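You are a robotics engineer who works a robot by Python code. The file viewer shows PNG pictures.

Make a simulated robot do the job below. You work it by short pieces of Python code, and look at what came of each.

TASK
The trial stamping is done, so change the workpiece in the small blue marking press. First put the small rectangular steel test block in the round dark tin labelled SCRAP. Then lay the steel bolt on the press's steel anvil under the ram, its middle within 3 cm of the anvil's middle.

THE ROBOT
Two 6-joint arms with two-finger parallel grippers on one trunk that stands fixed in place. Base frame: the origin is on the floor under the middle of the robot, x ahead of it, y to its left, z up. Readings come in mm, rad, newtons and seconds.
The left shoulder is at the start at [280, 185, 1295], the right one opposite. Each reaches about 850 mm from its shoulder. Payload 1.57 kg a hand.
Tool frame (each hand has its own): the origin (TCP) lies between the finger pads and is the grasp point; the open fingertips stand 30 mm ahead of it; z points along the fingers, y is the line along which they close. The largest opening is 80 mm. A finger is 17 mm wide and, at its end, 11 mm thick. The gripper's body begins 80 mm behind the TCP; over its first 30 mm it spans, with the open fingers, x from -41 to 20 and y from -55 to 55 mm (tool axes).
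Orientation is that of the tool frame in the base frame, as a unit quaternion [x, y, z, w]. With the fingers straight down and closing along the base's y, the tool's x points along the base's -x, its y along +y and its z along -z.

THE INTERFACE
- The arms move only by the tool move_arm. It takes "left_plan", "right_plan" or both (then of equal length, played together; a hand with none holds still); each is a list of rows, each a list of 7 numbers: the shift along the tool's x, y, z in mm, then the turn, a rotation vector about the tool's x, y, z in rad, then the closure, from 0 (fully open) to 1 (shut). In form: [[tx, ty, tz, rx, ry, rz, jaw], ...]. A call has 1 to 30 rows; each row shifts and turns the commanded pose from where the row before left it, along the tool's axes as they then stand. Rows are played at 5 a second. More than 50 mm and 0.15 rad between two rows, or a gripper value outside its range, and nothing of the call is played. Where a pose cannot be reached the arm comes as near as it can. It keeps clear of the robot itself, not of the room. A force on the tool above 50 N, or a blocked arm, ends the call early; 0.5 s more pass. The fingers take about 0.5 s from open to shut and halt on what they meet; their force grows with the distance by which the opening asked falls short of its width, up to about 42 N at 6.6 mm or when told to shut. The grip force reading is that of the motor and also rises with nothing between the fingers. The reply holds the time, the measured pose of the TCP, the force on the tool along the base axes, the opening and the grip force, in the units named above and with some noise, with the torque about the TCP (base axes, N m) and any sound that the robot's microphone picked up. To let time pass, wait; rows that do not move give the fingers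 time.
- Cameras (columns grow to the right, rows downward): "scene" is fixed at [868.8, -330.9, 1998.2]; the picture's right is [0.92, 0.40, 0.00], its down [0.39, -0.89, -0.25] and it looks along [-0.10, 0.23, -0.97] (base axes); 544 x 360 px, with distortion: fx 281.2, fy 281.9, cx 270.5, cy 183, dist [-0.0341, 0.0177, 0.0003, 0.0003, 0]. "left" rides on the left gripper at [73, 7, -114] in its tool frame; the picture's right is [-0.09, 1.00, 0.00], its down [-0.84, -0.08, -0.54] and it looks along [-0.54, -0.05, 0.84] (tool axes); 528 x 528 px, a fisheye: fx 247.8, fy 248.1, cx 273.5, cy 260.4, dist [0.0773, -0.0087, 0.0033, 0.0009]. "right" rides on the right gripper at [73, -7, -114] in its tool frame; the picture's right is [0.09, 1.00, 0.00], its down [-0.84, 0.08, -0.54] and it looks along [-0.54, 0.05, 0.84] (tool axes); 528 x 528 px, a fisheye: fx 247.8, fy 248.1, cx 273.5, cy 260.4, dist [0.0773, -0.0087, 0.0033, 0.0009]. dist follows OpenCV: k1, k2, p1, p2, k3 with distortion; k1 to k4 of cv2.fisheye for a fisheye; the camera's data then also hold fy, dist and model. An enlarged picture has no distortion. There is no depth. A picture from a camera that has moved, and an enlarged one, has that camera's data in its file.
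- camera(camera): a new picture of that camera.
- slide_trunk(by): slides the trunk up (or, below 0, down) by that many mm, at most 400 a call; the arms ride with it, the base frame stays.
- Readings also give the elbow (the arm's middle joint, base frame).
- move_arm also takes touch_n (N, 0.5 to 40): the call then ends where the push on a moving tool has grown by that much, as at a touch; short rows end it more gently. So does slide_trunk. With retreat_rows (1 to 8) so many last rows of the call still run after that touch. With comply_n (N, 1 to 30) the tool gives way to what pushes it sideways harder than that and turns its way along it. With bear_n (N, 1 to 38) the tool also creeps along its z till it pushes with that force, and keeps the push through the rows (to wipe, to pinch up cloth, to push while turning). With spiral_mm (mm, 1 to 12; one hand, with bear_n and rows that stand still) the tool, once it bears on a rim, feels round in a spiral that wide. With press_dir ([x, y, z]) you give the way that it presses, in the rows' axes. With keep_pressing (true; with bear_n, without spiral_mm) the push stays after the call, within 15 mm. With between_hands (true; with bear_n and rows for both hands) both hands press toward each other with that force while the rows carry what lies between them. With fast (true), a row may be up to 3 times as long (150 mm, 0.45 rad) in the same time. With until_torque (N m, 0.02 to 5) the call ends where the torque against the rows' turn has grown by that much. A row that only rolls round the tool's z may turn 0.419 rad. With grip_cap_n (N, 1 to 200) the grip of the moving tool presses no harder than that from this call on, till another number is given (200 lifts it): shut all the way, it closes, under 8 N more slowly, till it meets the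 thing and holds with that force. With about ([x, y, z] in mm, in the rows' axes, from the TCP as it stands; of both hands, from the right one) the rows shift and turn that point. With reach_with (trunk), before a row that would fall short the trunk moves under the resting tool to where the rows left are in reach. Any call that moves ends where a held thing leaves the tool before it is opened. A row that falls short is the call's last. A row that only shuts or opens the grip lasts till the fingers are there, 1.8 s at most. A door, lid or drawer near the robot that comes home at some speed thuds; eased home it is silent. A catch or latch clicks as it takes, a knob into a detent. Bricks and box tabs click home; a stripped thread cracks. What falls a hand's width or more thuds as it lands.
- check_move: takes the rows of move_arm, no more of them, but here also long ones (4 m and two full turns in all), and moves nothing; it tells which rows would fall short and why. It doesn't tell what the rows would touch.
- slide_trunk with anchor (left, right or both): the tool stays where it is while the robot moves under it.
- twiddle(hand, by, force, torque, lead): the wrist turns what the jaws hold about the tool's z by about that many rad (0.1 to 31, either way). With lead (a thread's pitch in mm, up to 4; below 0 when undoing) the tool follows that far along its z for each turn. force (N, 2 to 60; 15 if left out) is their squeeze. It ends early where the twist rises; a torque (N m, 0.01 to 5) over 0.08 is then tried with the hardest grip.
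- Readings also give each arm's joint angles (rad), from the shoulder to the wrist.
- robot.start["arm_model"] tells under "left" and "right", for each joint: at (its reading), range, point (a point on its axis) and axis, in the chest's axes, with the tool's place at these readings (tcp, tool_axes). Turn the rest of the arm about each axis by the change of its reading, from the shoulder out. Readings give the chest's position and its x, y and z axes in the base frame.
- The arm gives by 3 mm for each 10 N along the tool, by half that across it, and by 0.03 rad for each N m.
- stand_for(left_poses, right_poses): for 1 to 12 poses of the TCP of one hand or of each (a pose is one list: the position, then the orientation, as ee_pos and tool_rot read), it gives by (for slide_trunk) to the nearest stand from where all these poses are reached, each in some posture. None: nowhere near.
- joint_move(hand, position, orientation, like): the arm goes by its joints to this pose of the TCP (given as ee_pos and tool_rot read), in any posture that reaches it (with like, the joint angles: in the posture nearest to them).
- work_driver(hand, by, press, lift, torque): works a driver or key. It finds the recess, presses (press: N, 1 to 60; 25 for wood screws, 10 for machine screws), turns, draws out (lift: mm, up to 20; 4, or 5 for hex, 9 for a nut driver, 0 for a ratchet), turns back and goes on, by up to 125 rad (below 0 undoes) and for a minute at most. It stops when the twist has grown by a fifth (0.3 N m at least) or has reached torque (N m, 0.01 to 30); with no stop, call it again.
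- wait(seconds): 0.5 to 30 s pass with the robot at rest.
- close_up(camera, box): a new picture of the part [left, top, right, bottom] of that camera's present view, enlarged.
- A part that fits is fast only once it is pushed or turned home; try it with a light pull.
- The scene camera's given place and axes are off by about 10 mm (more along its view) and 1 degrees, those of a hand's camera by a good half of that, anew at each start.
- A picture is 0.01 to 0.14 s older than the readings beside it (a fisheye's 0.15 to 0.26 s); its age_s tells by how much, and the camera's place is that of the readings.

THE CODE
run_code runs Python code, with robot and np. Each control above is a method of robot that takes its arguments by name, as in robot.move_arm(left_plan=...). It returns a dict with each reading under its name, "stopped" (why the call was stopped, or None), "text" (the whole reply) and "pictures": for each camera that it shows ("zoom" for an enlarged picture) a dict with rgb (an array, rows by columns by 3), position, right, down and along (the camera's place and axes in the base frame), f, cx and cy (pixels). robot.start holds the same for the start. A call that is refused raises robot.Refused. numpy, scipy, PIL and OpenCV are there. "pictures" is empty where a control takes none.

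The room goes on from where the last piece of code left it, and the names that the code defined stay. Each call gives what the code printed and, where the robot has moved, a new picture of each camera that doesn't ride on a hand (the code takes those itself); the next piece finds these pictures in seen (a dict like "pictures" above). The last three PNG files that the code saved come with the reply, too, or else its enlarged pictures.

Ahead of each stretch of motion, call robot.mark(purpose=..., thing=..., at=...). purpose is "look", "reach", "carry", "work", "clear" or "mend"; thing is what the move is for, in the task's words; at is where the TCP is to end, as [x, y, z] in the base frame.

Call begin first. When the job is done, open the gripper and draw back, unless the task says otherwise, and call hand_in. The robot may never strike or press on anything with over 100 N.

Request:
begin()

```text
The code runs in /workdir/runs/start0.
t: 0.0
left_ee_pos: [541.3, 210.4, 1260.1]
left_tool_rot: [0.0, 1.0, 0.0, 0.0]
left_force: [0.7, -0.6, 0.1]
left_torque: [0.02, 0.02, 0.01]
left_grip_width: 80.1
left_gripper_force: 0.0
left_joint angles: [0.099, -0.098, 0.0, 2.286, 0.0, 0.955, -0.099]
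left_elbow: [281.6, 185.4, 1627.6]
right_ee_pos: [538.1, -223.6, 1202.5]
right_tool_rot: [0.0, 1.0, 0.0, -0.001]
right_force: [-0.4, -0.6, 0.1]
right_torque: [0.01, 0.0, -0.01]
right_grip_width: 79.9
right_gripper_force: 0.1
right_joint angles: [0.152, 0.019, 0.0, 2.405, 0.0, 0.717, -0.152]
right_elbow: [320.7, -192.5, 1624.2]
trunk travel left (down, up): [-890.0, 100.0]
chest position: [279.7, -0.4, 1295.5]
chest axes: [[1.0, -0.0002, -0.0001], [0.0002, 1.0, 0.0], [0.0001, 0.0, 1.0]]
at 0 s; pictures: scene
```

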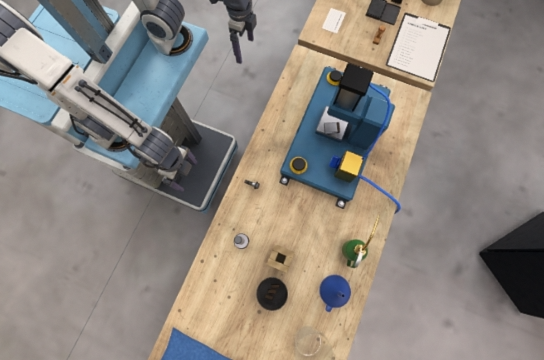

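```python
from PIL import Image
import json
def save(p,name,scale=1):
    im=Image.fromarray(np.asarray(p['rgb']).astype(np.uint8))
    if scale!=1: im=im.resize((int(im.width*scale),int(im.height*scale)),Image.LANCZOS)
    im.save(name)
S=robot.start['pictures']['scene']
print({k:v for k,v in S.items() if k!='rgb'})
print(robot.start.keys())
print(robot.start['arm_model'])
save(S,'s.png',2)
z1=robot.close_up(camera='scene',box=[270,50,410,210])['pictures']['zoom'];save(z1,'z1.png')
print({k:v for k,v in z1.items() if k!='rgb'}, z1['rgb'].shape)
z2=robot.close_up(camera='scene',box=[215,160,385,330])['pictures']['zoom'];save(z2,'z2.png')
```

```text
{'position': array([ 868.8, -330.9, 1998.2]), 'right': array([0.9168, 0.3993, 0.    ]), 'down': array([ 0.3867, -0.8879, -0.249 ]), 'along': array([-0.0994,  0.2283, -0.9685]), 'f': 281.2, 'cx': 270.5, 'cy': 183.0, 'fy': 281.9, 'dist': array([-0.0341,  0.0177,  0.0003,  0.0003,  0.    ]), 'model': 'radial', 'age_s': 0.041}
dict_keys(['stopped', 'text', 't', 'left_ee_pos', 'left_tool_rot', 'left_force', 'left_torque', 'left_grip_width', 'left_gripper_force', 'left_joint angles', 'left_elbow', 'right_ee_pos', 'right_tool_rot', 'right_force', 'right_torque', 'right_grip_width', 'right_gripper_force', 'right_joint angles', 'right_elbow', 'trunk travel left (down, up)', 'chest position', 'chest axes', 'pictures', 'arm_model'])
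{'left': {'at': [0.10001, -0.09791, 0.0, 2.28568, -0.00017, 0.954, -0.10018], 'range': [[-1.95477, 1.95477], [-0.31416, 2.70526], [0.0, 0.0], [0.03491, 2.56563], [-2.86234, 2.86234], [-2.00713, 2.00713], [-3.00197, 3.00197]], 'point': [[-0.1, 185.0, -99.9], [-0.1, 185.0, 0.1], [-9.7, 184.0, 98.2], [3.0, 185.3, 330.6], [99.2, 195.0, 305.6], [260.0, 211.1, 191.0], [260.0, 211.1, 121.0]], 'axis': [[-0.0001, 0.0, 1.0], [-0.0998, 0.995, 0.0], [0.0, 0.0, 0.0], [-0.0998, 0.995, 0.0], [-0.8116, -0.0814, 0.5785], [-0.0998, 0.995, 0.0001], [0.0001, -0.0001, 1.0]], 'slides': [False, False, False, False, False, False, False], 'tcp': [259.9, 211.1, -34.0], 'tool_axes': [[-1.0, 0.0003, 0.0001], [0.0003, 1.0, 0.0001], [-0.0001, 0.0001, -1.0]]}, 'right': {'at': [0.15202, 0.01937, 0.0, 2.40437, -0.00017, 0.71768, -0.15167], 'range': [[-1.95477, 1.95477], [-0.31416, 2.70526], [0.0, 0.0], [0.03491, 2.56563], [-2.86234, 2.86234], [-2.00713, 2.00713], [-3.00197, 3.00197]], 'point': [[-0.1, -185.0, -99.9], [-0.1, -185.0, 0.1], [1.8, -185.3, 98.7], [41.3, -191.3, 328.0], [128.3, -204.7, 281.1], [257.2, -224.4, 131.8], [257.2, -224.4, 61.8]], 'axis': [[0.0001, 0.0, -1.0], [0.1514, 0.9885, 0.0], [0.0, 0.0, 0.0], [0.1514, 0.9885, 0.0], [0.6503, -0.0996, -0.7532], [0.1513, 0.9885, -0.0001], [0.0002, -0.0001, -1.0]], 'slides': [False, False, False, False, False, False, False], 'tcp': [257.2, -224.4, -93.2], 'tool_axes': [[-1.0, 0.0002, -0.0002], [0.0002, 1.0, -0.0001], [0.0002, -0.0001, -1.0]]}}
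{'position': array([ 868.8, -330.9, 1998.2]), 'right': array([0.9168, 0.3993, 0.    ]), 'down': array([ 0.3867, -0.8879, -0.249 ]), 'along': array([-0.0994,  0.2283, -0.9685]), 'f': 624.0, 'cx': 115.7, 'cy': 298.1, 'age_s': 0.041} (358, 544, 3)
at 0 s; pictures: s.png, z1.png, z2.png
```

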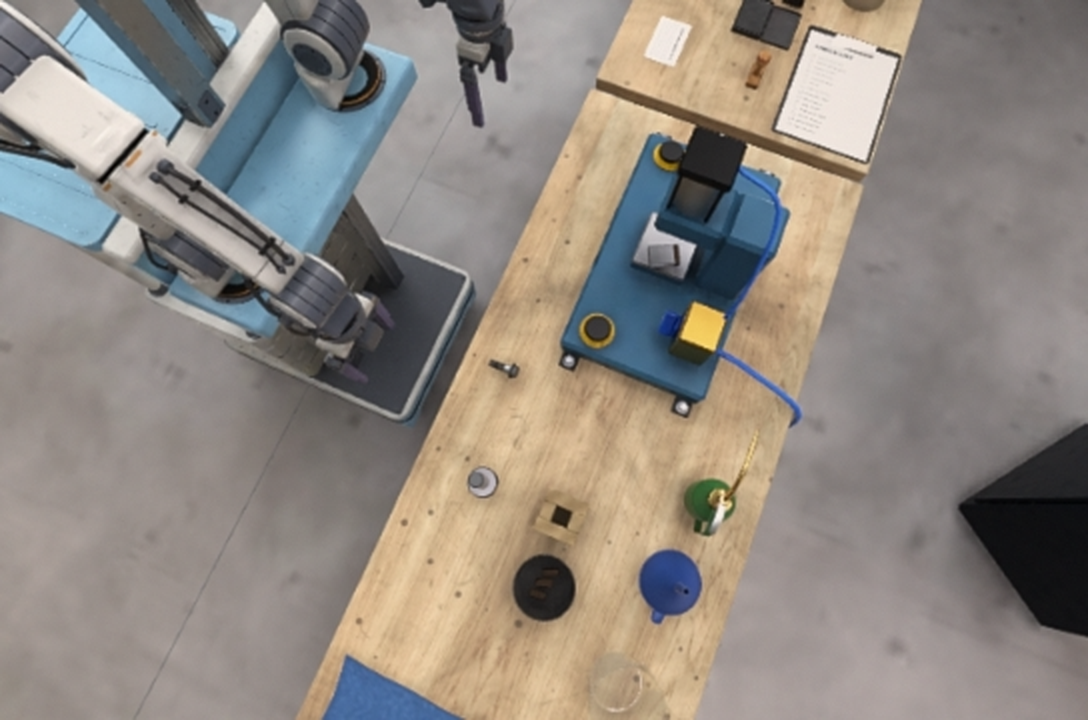

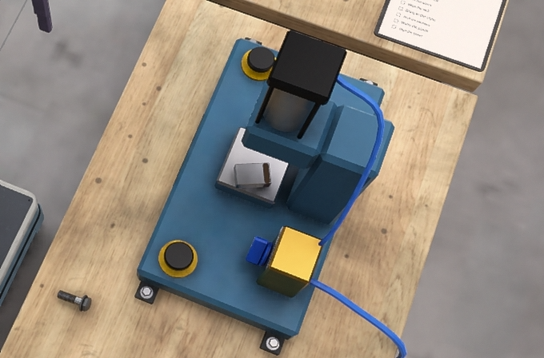

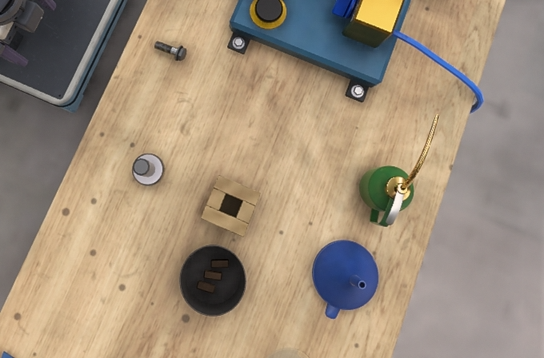

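```python
z3=robot.close_up(camera='scene',box=[300,90,390,150])['pictures']['zoom'];save(z3,'z3.png',2)
R0=robot.camera(camera='right')['pictures']['right'];save(R0,'r0.png',2)
L0=robot.camera(camera='left')['pictures']['left'];save(L0,'l0.png',2)
for p in (z3,R0,L0):print({k:v for k,v in p.items() if k!='rgb'})
```

```text
{'position': array([ 868.8, -330.9, 1998.2]), 'right': array([0.9168, 0.3993, 0.    ]), 'down': array([ 0.3867, -0.8879, -0.249 ]), 'along': array([-0.0994,  0.2283, -0.9685]), 'f': 1660.4, 'cx': -170.9, 'cy': 552.8, 'age_s': 0.041}
{'position': array([ 465. , -230.5, 1315.2]), 'right': array([-9.340e-02,  9.956e-01, -4.000e-04]), 'down': array([0.8364, 0.0786, 0.5424]), 'along': array([ 0.54  ,  0.0503, -0.8402]), 'f': 247.8, 'cx': 273.5, 'cy': 260.4, 'fy': 248.1, 'dist': array([ 0.0773, -0.0087,  0.0033,  0.0009]), 'model': 'fisheye', 'age_s': 0.199}
{'position': array([ 467. ,  218.4, 1375.5]), 'right': array([9.260e-02, 9.957e-01, 1.000e-04]), 'down': array([ 0.8373, -0.0779,  0.5412]), 'along': array([ 0.5388, -0.05  , -0.8409]), 'f': 247.8, 'cx': 273.5, 'cy': 260.4, 'fy': 248.1, 'dist': array([ 0.0773, -0.0087,  0.0033,  0.0009]), 'model': 'fisheye', 'age_s': 0.234}
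at 0 s; pictures: z3.png, r0.png, l0.png
```

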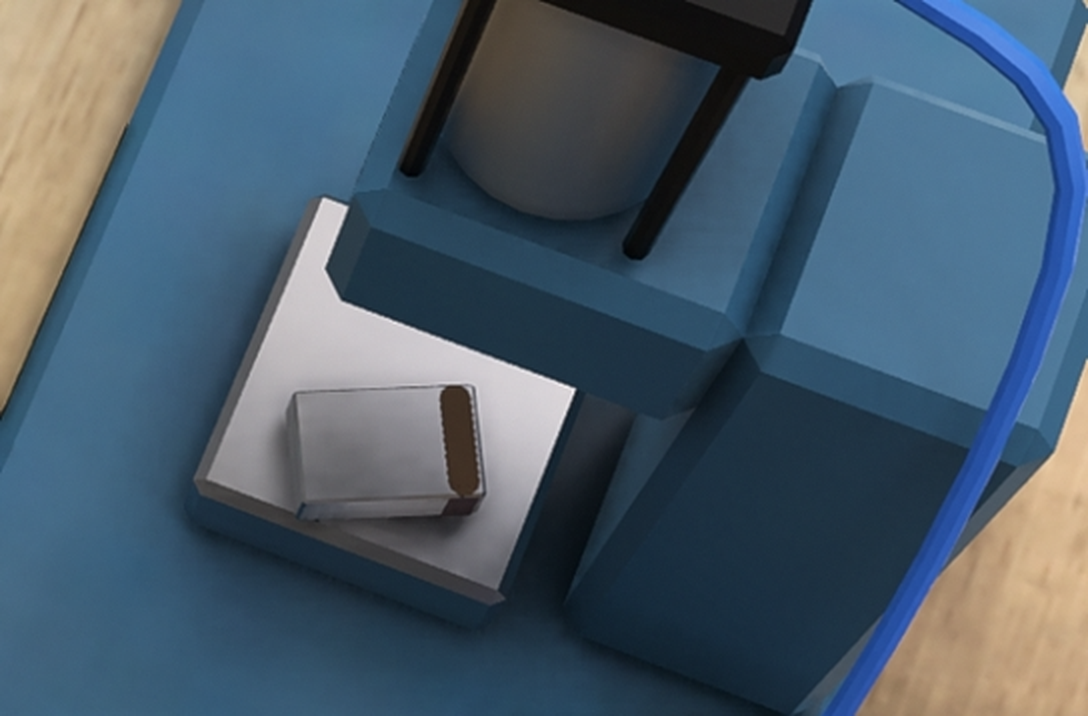

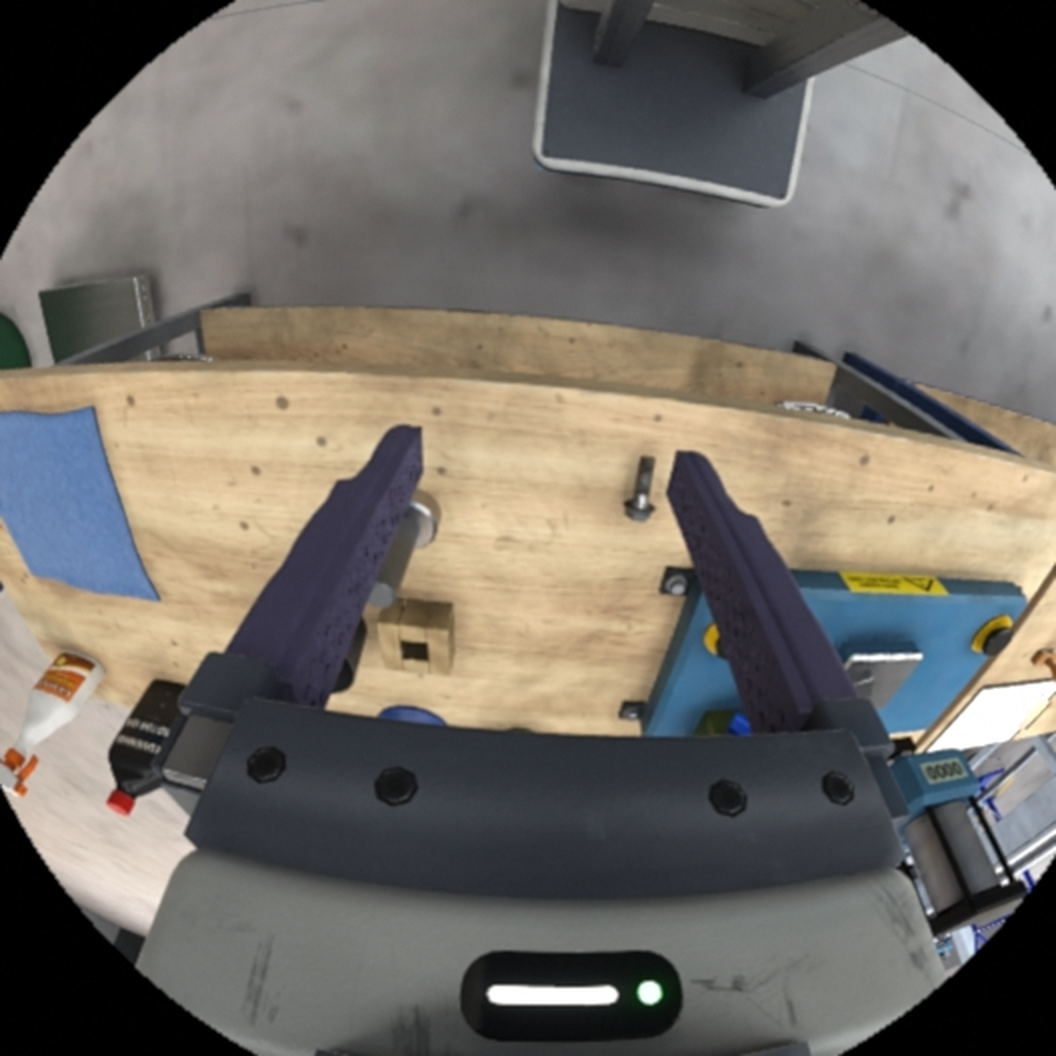

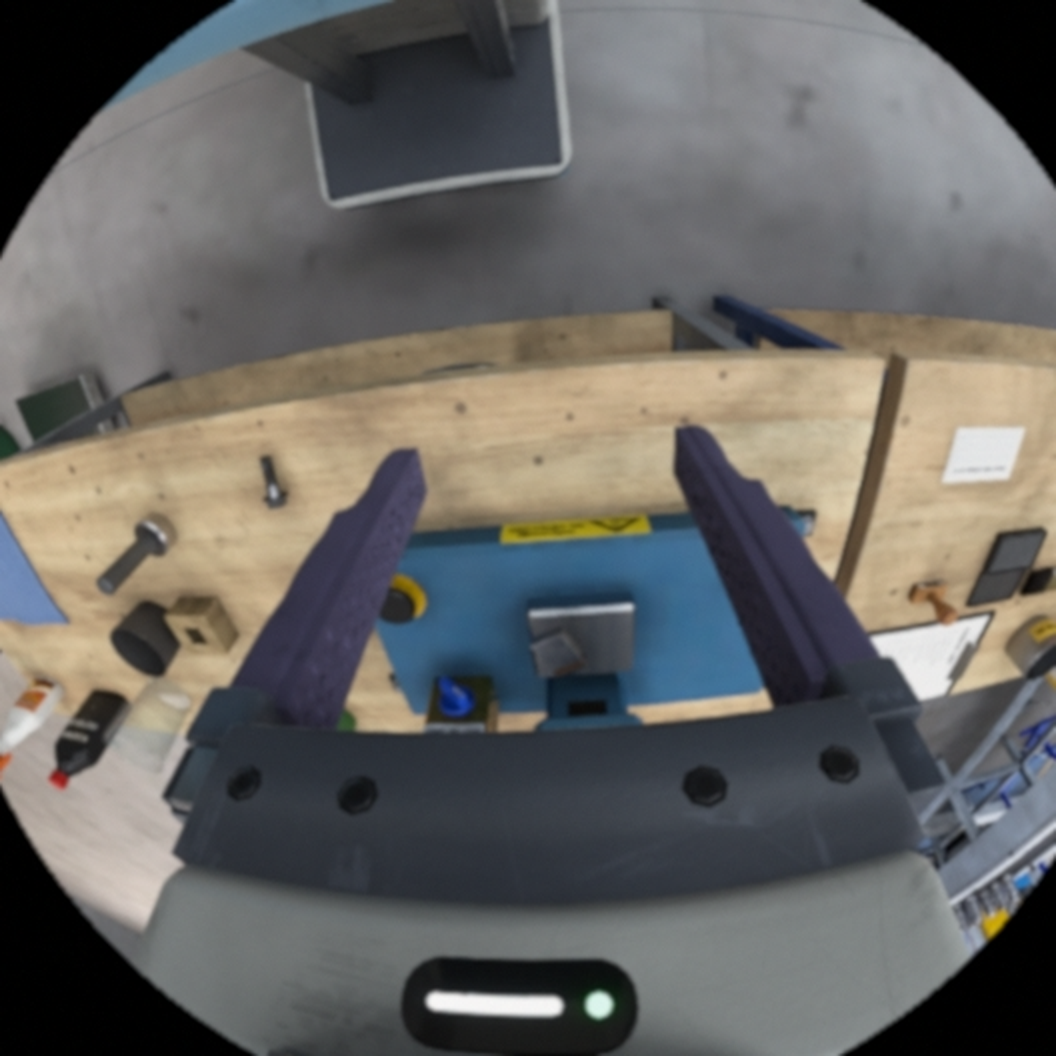

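```python
def zoom(cam,box,name,rot=0,scale=2):
    p=robot.close_up(camera=cam,box=box)['pictures']['zoom']
    im=Image.fromarray(np.asarray(p['rgb']).astype(np.uint8))
    im=im.resize((int(im.width*scale),int(im.height*scale)),Image.LANCZOS)
    if rot: im=im.rotate(rot,expand=True)
    im.save(name);return p
a=zoom('left',[245,225,335,315],'a.png',180,1.5)
b=zoom('right',[410,255,490,335],'b.png',180,1.5)
c=zoom('scene',[375,8,465,85],'c.png',0)
```

```text
at 0 s; pictures: a.png, b.png, c.png
```

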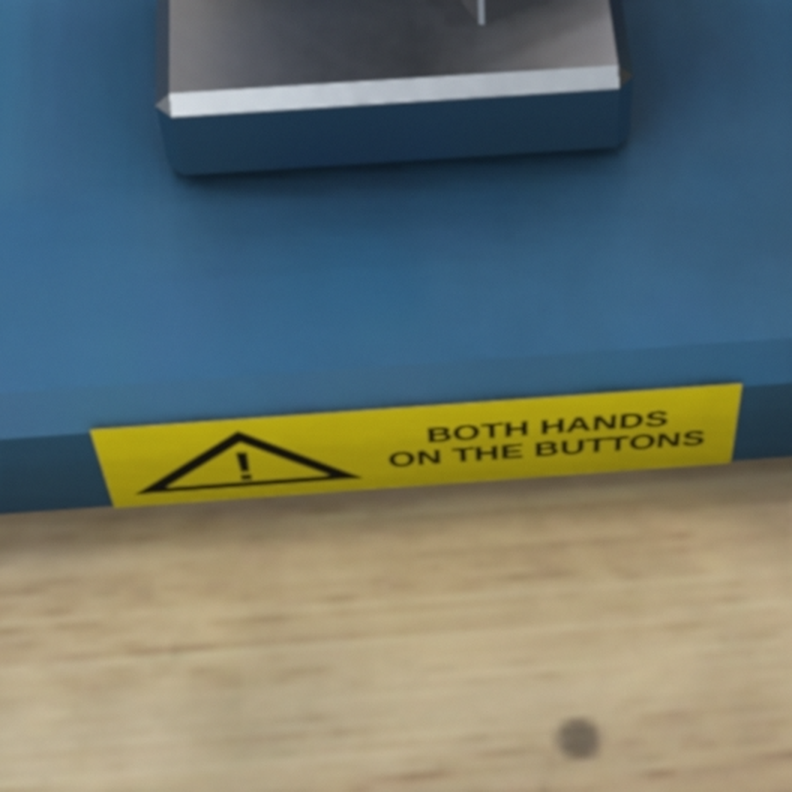

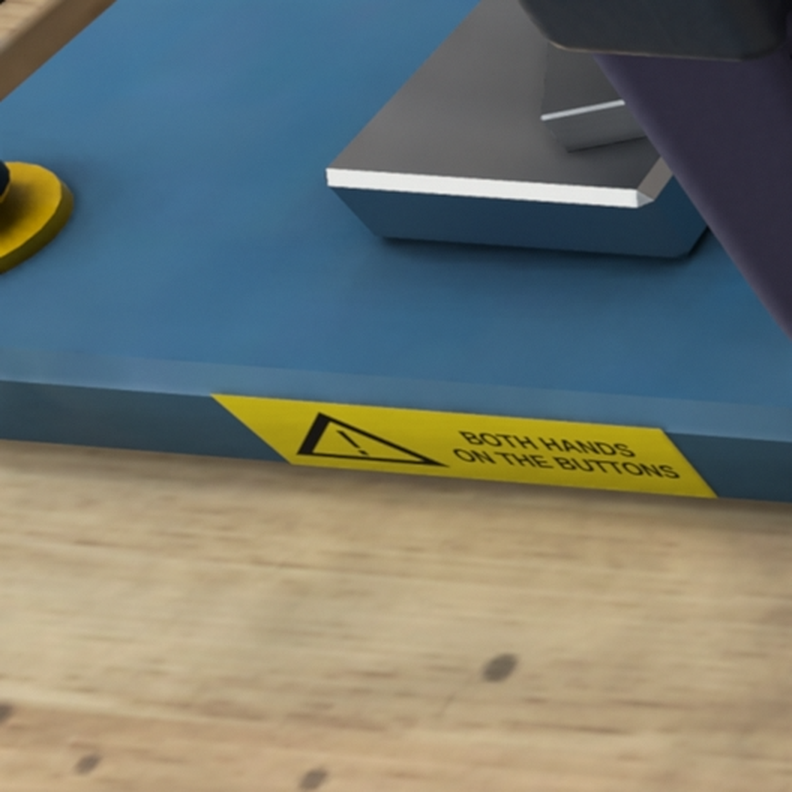

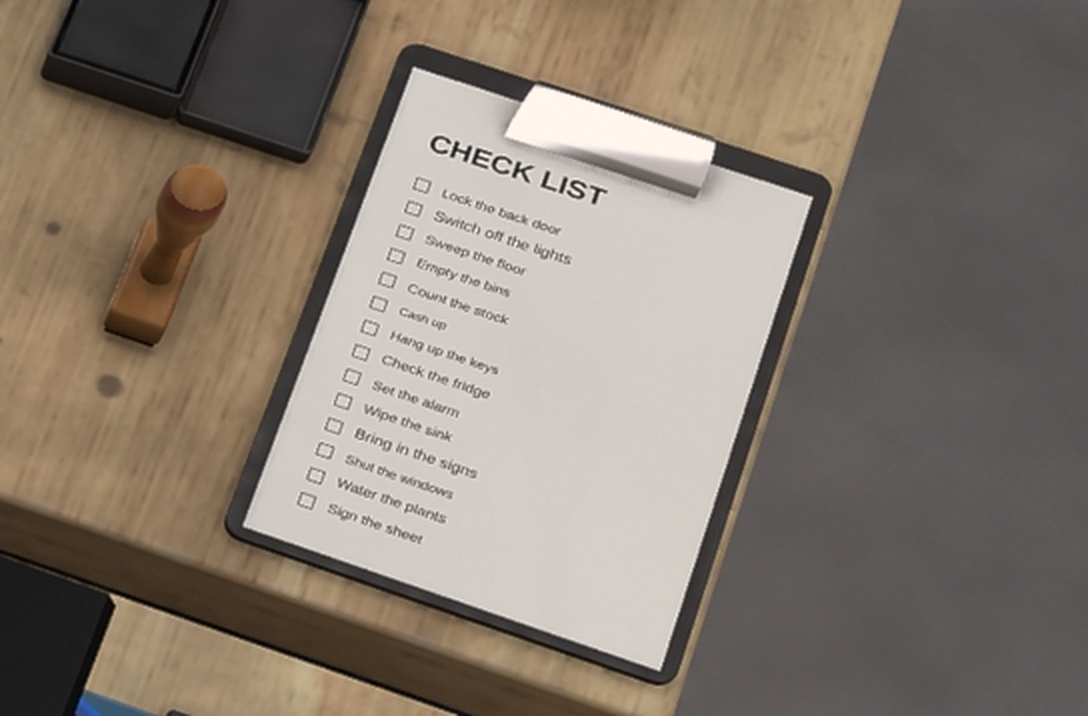

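```python
a2=zoom('scene',[310,0,360,40],'a.png',0,1.5)
b2=zoom('left',[205,295,325,375],'b.png',180,2)
c2=zoom('left',[45,255,130,345],'c.png',180,1.5)
```

```text
at 0 s; pictures: a.png, b.png, c.png
```

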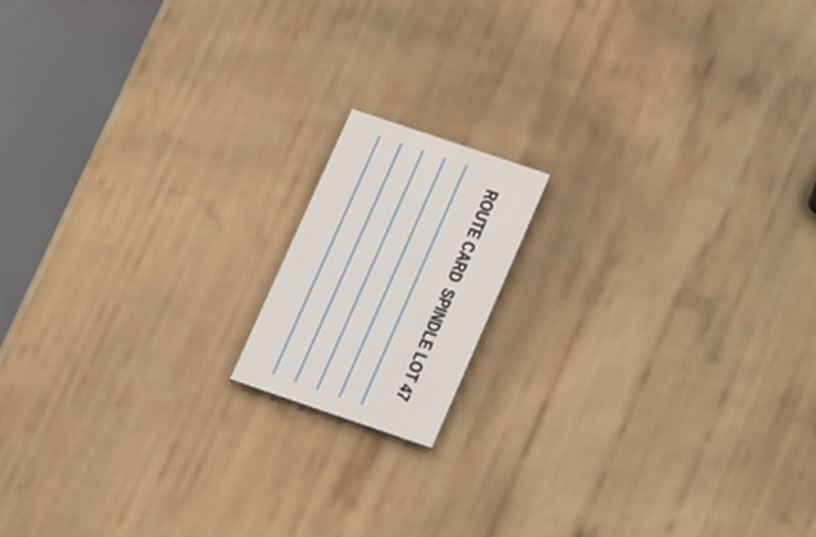

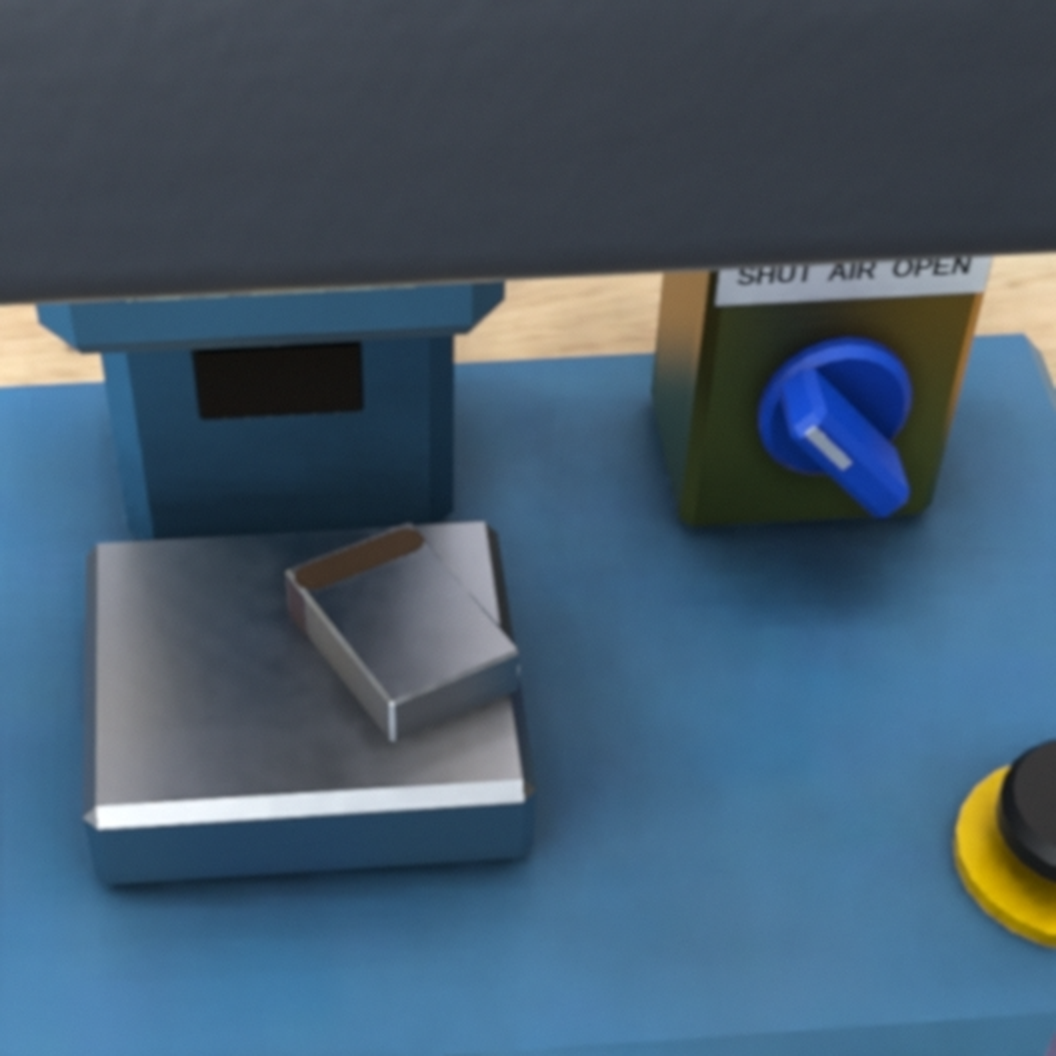

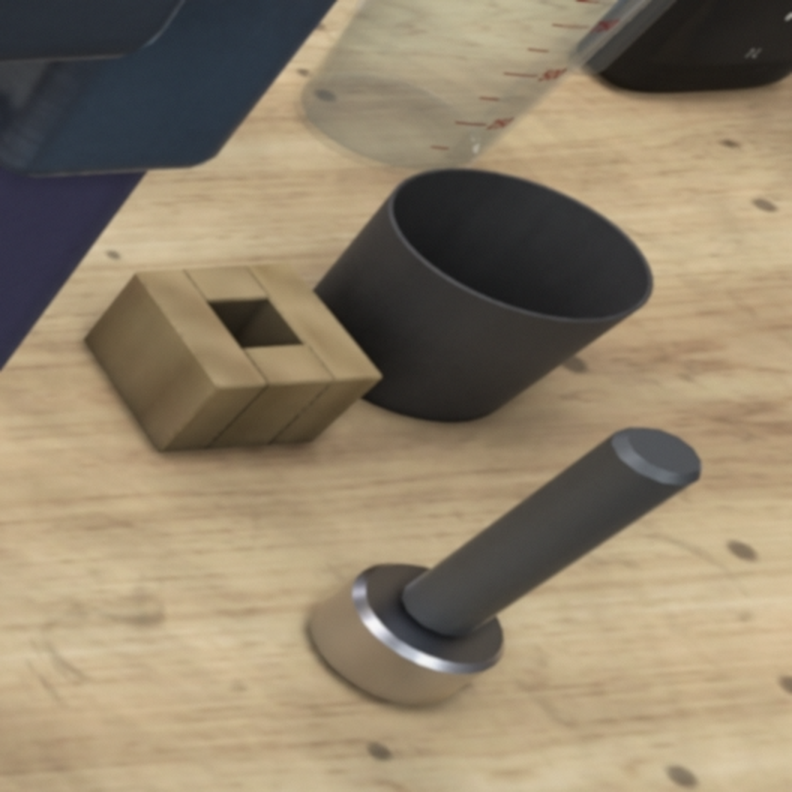

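```python
a3=zoom('left',[478,290,528,350],'a.png',180,1.5)
b3=zoom('left',[205,330,255,375],'b.png',180,1.5)
c3=zoom('scene',[245,265,300,320],'c.png',0,2)
```

```text
at 0 s; pictures: a.png, b.png, c.png
```

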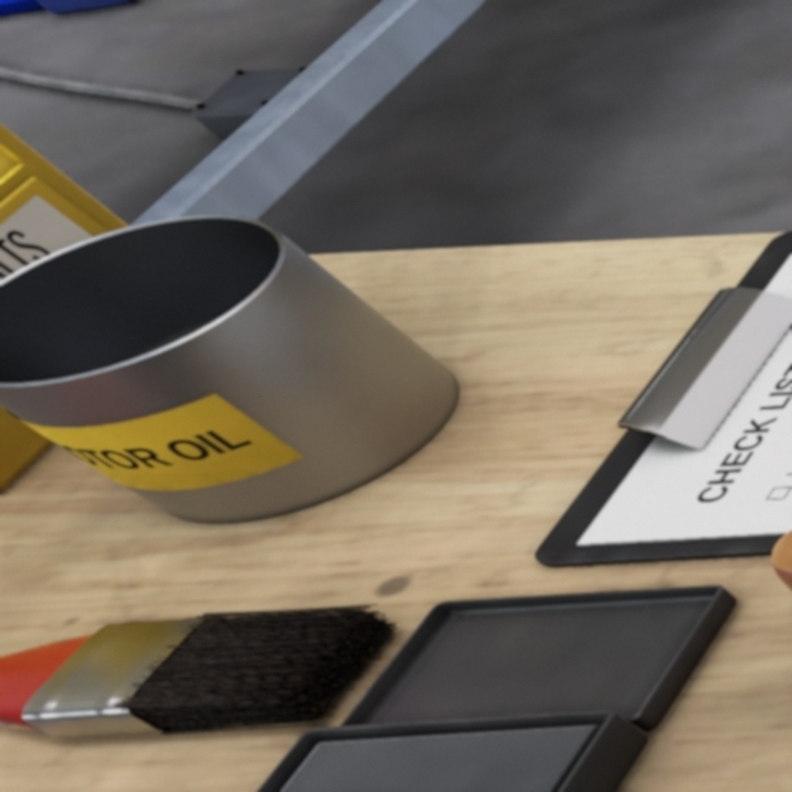

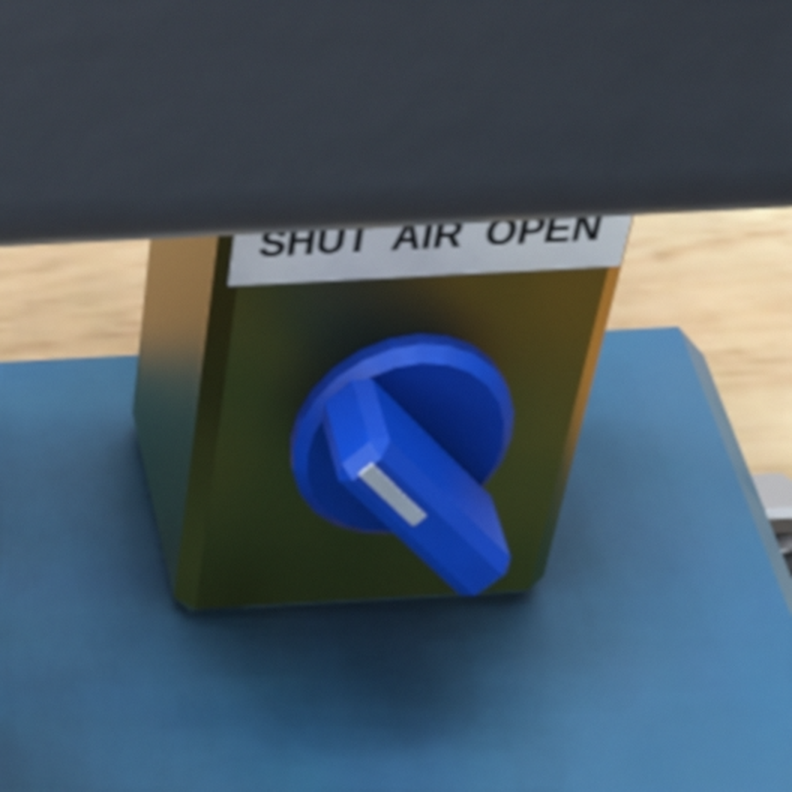

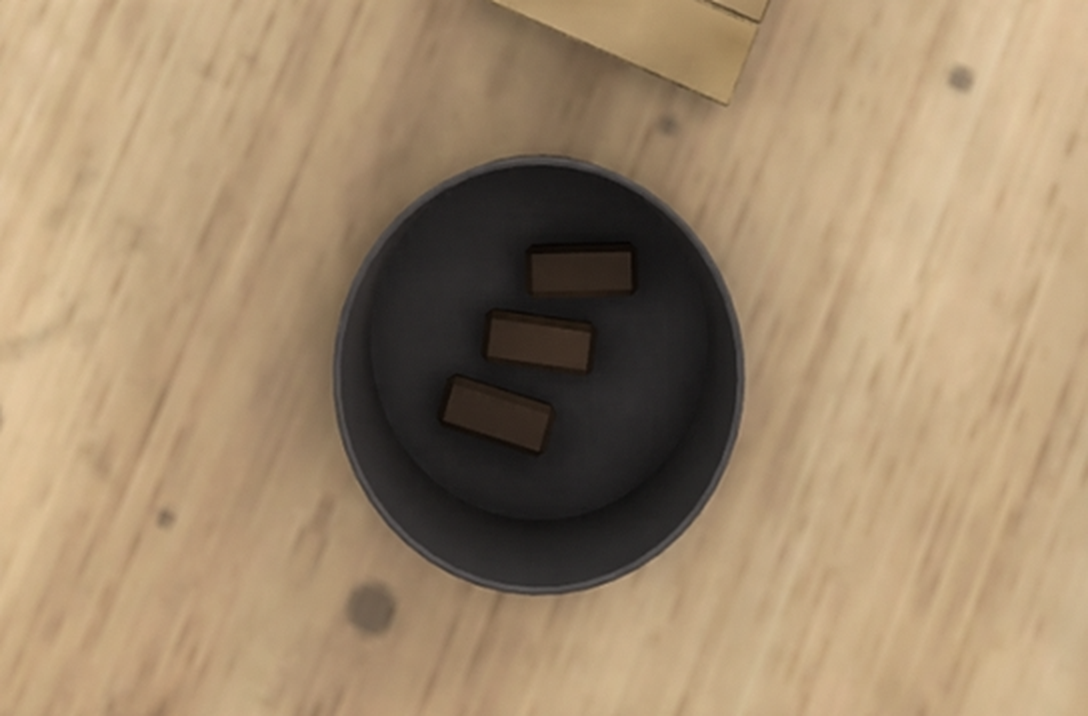

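```python
import cv2
from scipy.spatial.transform import Rotation as Rot
np.set_printoptions(precision=1,suppress=True)
def ray(p,u,v):
    fx=p['f'];fy=p.get('fy',fx)
    K=np.array([[fx,0,p['cx']],[0,fy,p['cy']],[0,0,1.]])
    pt=np.array([[[u,v]]],float)
    if p.get('model')=='fisheye':
        x,y=cv2.fisheye.undistortPoints(pt,K,np.array(p['dist']))[0,0]
    elif p.get('dist') is not None:
        x,y=cv2.undistortPoints(pt,K,np.array(p['dist']))[0,0]
    else: x,y=(u-p['cx'])/fx,(v-p['cy'])/fy
    d=x*np.array(p['right'])+y*np.array(p['down'])+np.array(p['along'])
    return np.array(p['position'],float),d/np.linalg.norm(d)
def px(p,u,v,scale=1,rot=0):
    h,w=p['rgb'].shape[:2]
    u=(u+.5)/scale-.5;v=(v+.5)/scale-.5
    if rot==180:u,v=w-1-u,h-1-v
    return ray(p,u,v)
def tri(*rs):
    A=np.zeros((3,3));bb=np.zeros(3)
    for o,d in rs:
        M=np.eye(3)-np.outer(d,d);A+=M;bb+=M@o
    X=np.linalg.solve(A,bb)
    return X,np.array([np.linalg.norm(np.cross(X-o,d)) for o,d in rs])
def onz(r,z):
    o,d=r;return o+d*(z-o[2])/d[2]
obs={
'aFL':dict(s=px(z3,322,198,2),l=px(b2,97,806,2,180),r=px(b,329,169,1.5,180)),
'aFR':dict(s=px(z3,206,480,2),l=px(b2,522,779,2,180),r=px(b,637,190,1.5,180)),
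'aBR':dict(s=px(z3,498,590,2),l=px(b2,486,522,2,180)),
'bNL':dict(s=px(z3,296,394,2),l=px(b2,393,703,2,180),r=px(b,544,117,1.5,180)),
'bNR':dict(s=px(z3,303,500,2),l=px(b2,517,653,2,180)),
'bFR':dict(s=px(z3,484,493,2),l=px(b2,413,525,2,180)),
'bFL':dict(s=px(z3,474,385,2),l=px(b2,289,572,2,180)),
'labTL':dict(l=px(a,91,430,1.5,180),r=px(b,212,394,1.5,180)),
'labTR':dict(l=px(a,742,383,1.5,180),r=px(b,664,430,1.5,180)),
'labBL':dict(l=px(a,114,507,1.5,180),r=px(b,290,463,1.5,180)),
'labBR':dict(l=px(a,730,462,1.5,180),r=px(b,718,497,1.5,180)),
'knot':dict(l=px(a,578,738,1.5,180),r=px(b,500,668,1.5,180),s=px(z1,128,166)),
}
for k,v in obs.items():print(k,*tri(*v.values()))
bs=zoom('scene',[228,168,278,201],'a.png',0,2)
br=zoom('right',[295,220,345,270],'b.png',180,1.5)
bl=zoom('left',[112,217,162,267],'c.png',180,1.5)
```

```text
aFL [844.8 281.6 978.6] [9.6 4.8 5.9]
aFR [844.5 169.  978.7] [9.6 5.1 5.7]
aBR [943.8 169.6 987.6] [7.3 7.3]
bNL [861.4 202.  993.1] [9.8 5.2 5.7]
bNR [ 874.1  168.  1001. ] [6.6 6.6]
bFR [ 927.   192.1 1002.1] [7.5 7.5]
bFL [ 911.3  227.3 1001.5] [7.2 7.2]
labTL [770.6 302.4 939. ] [1.2 1.2]
labTR [769.1 140.1 939.8] [1.3 1.3]
labBL [769.8 302.6 904.1] [1.3 1.3]
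labBR [768.4 140.6 905. ] [1.2 1.2]
knot [684.6 179.6 909.5] [11.2  5.7 11.6]
at 0 s; pictures: a.png, b.png, c.png
```

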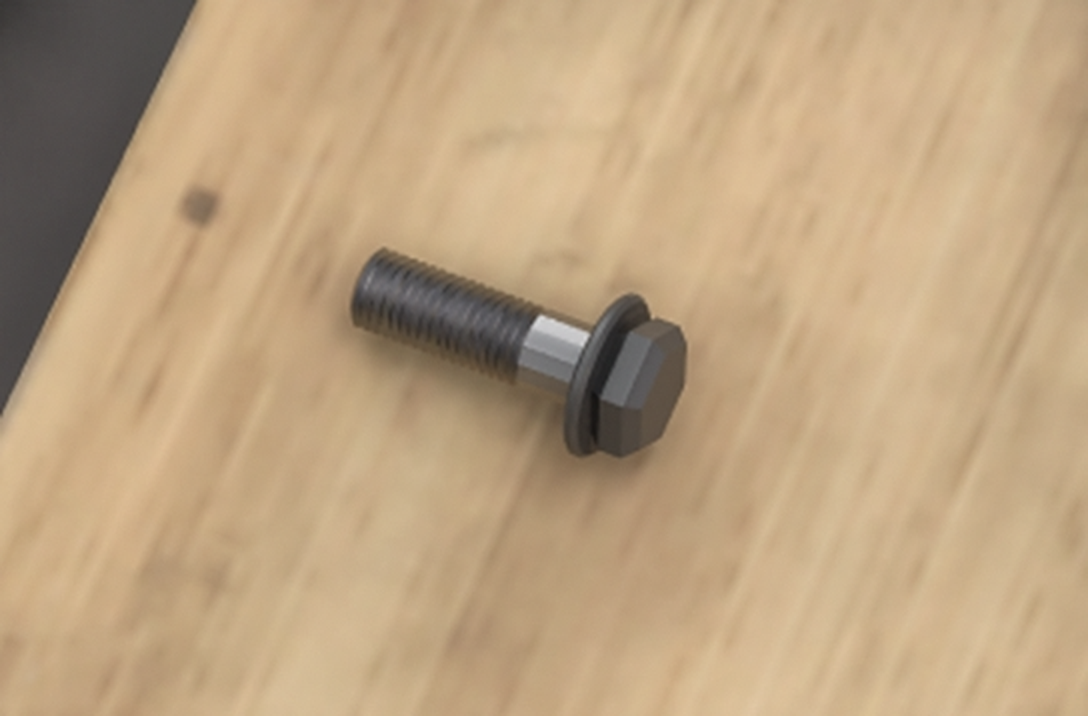

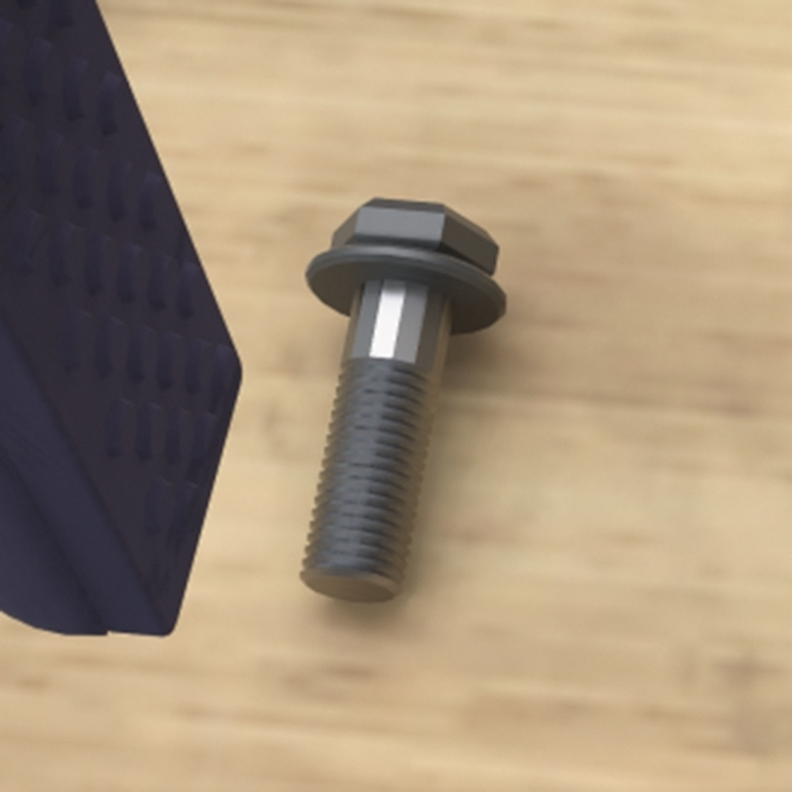

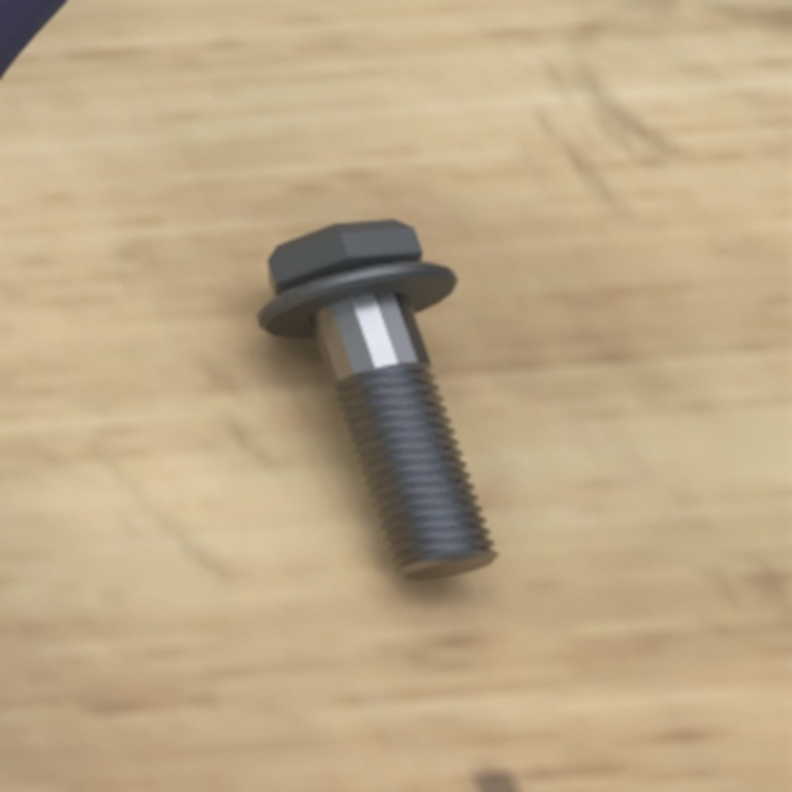

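```python
def proj(p,X):
    X=np.asarray(X,float);D=X-np.array(p['position'])
    x=D@np.array(p['right']);y=D@np.array(p['down']);z=D@np.array(p['along'])
    fx=p['f'];fy=p.get('fy',fx)
    if p.get('model')=='fisheye':
        r=np.hypot(x,y)+1e-9;th=np.arctan2(r,z);k=p['dist']
        td=th*(1+k[0]*th**2+k[1]*th**4+k[2]*th**6+k[3]*th**8)
        x,y=x/r*td,y/r*td
    else:
        z=np.where(z>1e-3,z,1e-3);x,y=x/z,y/z
        if p.get('dist') is not None:
            k=p['dist'];r2=x*x+y*y;f=1+k[0]*r2+k[1]*r2**2
            x,y=x*f+2*k[2]*x*y+k[3]*(r2+2*x*x),y*f+k[2]*(r2+2*y*y)+2*k[3]*x*y
    return np.stack([x*fx+p['cx'],y*fy+p['cy']],-1)
def ortho(p,z,xr=(550,1000),yr=(-550,550),res=1):
    xs=np.arange(xr[1],xr[0],-res);ys=np.arange(yr[1],yr[0],-res)
    Y,X=np.meshgrid(ys,xs);uv=proj(p,np.stack([X,Y,np.full_like(X,z,dtype=float)],-1)).astype(np.float32)
    return cv2.remap(np.asarray(p['rgb']).astype(np.uint8),uv[...,0],uv[...,1],cv2.INTER_CUBIC)
def mosaic(ps,z,**k):
    out=None
    for p in ps:
        o=ortho(p,z,**k)
        if out is None: out=o
        else:
            m=cv2.erode((o.sum(2)>0).astype(np.uint8),np.ones((7,7)))>0;out[m]=o[m]
    return out
cu=lambda cam,box: robot.close_up(camera=cam,box=box)['pictures']['zoom']
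Ss=[S]+[cu('scene',bx) for bx in ([240,35,390,135],[210,110,360,210],[180,185,330,285],[150,260,300,360])]
Ls=[L0]+[cu('left',[x,160,x+150,310]) for x in (0,100,200,300)]
Rs=[R0]+[cu('right',[x,180,x+150,330]) for x in (40,150,260,375)]
OS,OL,OR=[mosaic(ps,902) for ps in (Ss,Ls,Rs)]
Image.fromarray(np.vstack([OS,OL,OR])).save('a.png')
```

```text
at 0 s; pictures: a.png
```

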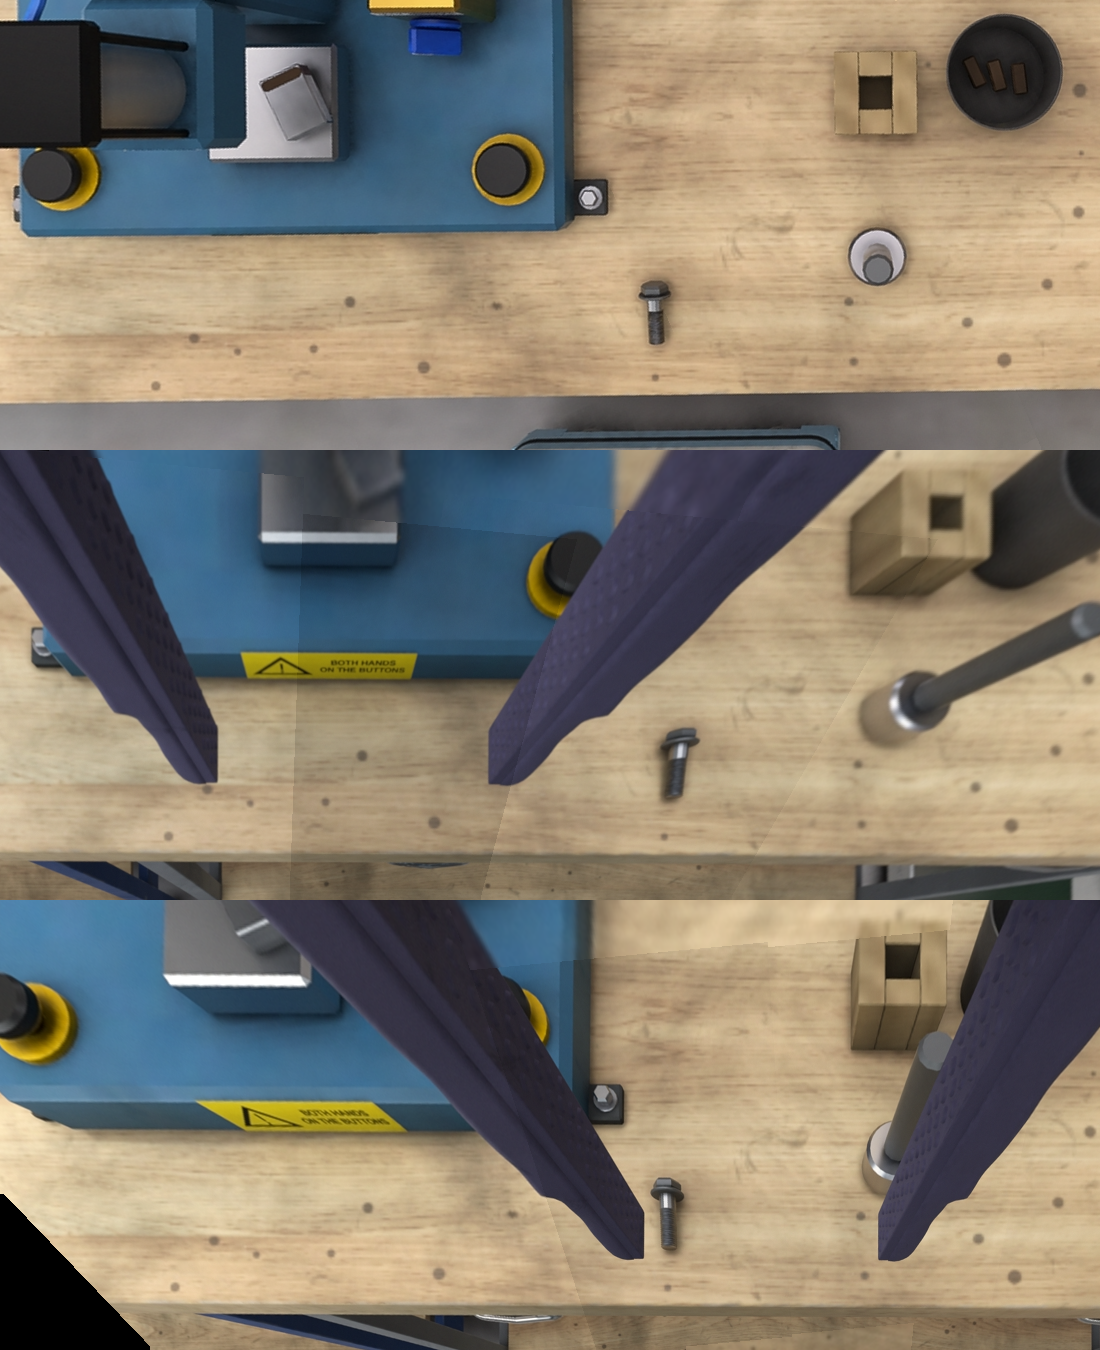

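```python
from scipy.optimize import least_squares
from scipy.ndimage import gaussian_filter
kn=[((350,302),(362,306),(368,308)),((423,367),(434,372),(439,373)),((313,349),(325,352),(331,353)),((237,351),(250,353),(257,354)),((156,386),(168,386),(175,387)),((655,378),(664,386),(668,388)),((849,301),(858,314),(861,316)),((854,362),(862,374),(866,375)),((1004,359),(1011,375),(1014,377)),((967,322),(975,338),(978,339)),((1047,284),(1056,300),(1058,302)),((1078,212),(1088,229),(1089,231))]
def cen(O,u,v,r=8):
    g=O.astype(float).mean(2)[v-r:v+r+1,u-r:u+r+1];g=gaussian_filter(g,1)
    w=np.clip((np.percentile(g,75)+g.min())/2-g,0,None);yy,xx=np.mgrid[-r:r+1,-r:r+1]
    return u+(w*xx).sum()/w.sum(),v+(w*yy).sum()/w.sum()
obs.pop('knot',None)
for i,k in enumerate(kn):
    o={}
    for nm,O,P,(u,v) in zip('slr',(OS,OL,OR),(S,L0,R0),k):
        u,v=cen(O,u,v);X=np.array([1000-v,550-u,902.]);d=X-P['position'];o[nm]=(np.array(P['position']),d/np.linalg.norm(d))
    obs['k%d'%i]=o
def corr(r,c): return r[0]+c[:3],Rot.from_rotvec(c[3:]).apply(r[1])
names=list(obs)
def res(x):
    C=dict(zip('slr',x[:18].reshape(3,6)));zt=x[18];P=x[19:].reshape(-1,3);out=[]
    for n,X in zip(names,P):
        for c,r in obs[n].items():
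            o,d=corr(r,C[c]);out+=list(np.cross(X-o,d)/0.7)
        if n[0]=='k':out.append((X[2]-zt)/.2)
    for c,(sp,sr) in zip('slr',((8,.012),(3.5,.007),(3.5,.007))):out+=list(C[c][:3]/sp)+list(C[c][3:]/sr)
    return np.array(out)
x0=np.r_[np.zeros(18),902,np.concatenate([tri(*obs[n].values())[0] for n in names])]
sol=least_squares(res,x0,x_scale='jac');x=sol.x;C=dict(zip('slr',x[:18].reshape(3,6)))
print(sol.cost,x[18])
for c in C:print(c,C[c][:3],np.degrees(C[c][3:]).round(2).tolist())
for n,X in zip(names,x[19:].reshape(-1,3)):print(n,X)
fr=zoom('right',[170,190,390,300],'a.png',0,2)
fl=zoom('left',[170,190,390,300],'b.png',0,2)
hr=zoom('right',[425,355,525,455],'c.png',180,2)
```

```text
3.772256800223292 900.2007643466429
s [-3.4 -2.8  0.2] [-0.58, 0.36, -0.69]
l [ 1.   0.5 -1.2] [-0.2, 0.14, 0.17]
r [-0.3  0.1  1.2] [-0.0, -0.27, 0.23]
aFL [841.7 276.3 979.2]
aFR [841.6 164.4 979.3]
aBR [943.6 164.  979.9]
bNL [858.4 197.3 993.6]
bNR [873.7 162.7 993.9]
bFR [926.9 186.8 994.4]
bFL [911.2 222.3 993.7]
labTL [767.5 301.2 942.8]
labTR [767.4 140.6 942.6]
labBL [766.8 301.3 908.2]
labBR [766.8 141.  908. ]
k0 [694.4 187.6 900.2]
k1 [628.2 115.  900.2]
k2 [648.5 224.3 900.2]
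k3 [647.2 299.6 900.2]
k4 [613.4 381.1 900.2]
k5 [ 615.2 -115.6  900.2]
k6 [ 688.2 -310.2  900.2]
k7 [ 628.1 -314.3  900.2]
k8 [ 627.3 -465.5  900.2]
k9 [ 665.4 -428.8  900.2]
k10 [ 702.9 -509.7  900.2]
k11 [ 774.8 -541.8  900.2]
at 0 s; pictures: a.png, b.png, c.png
```

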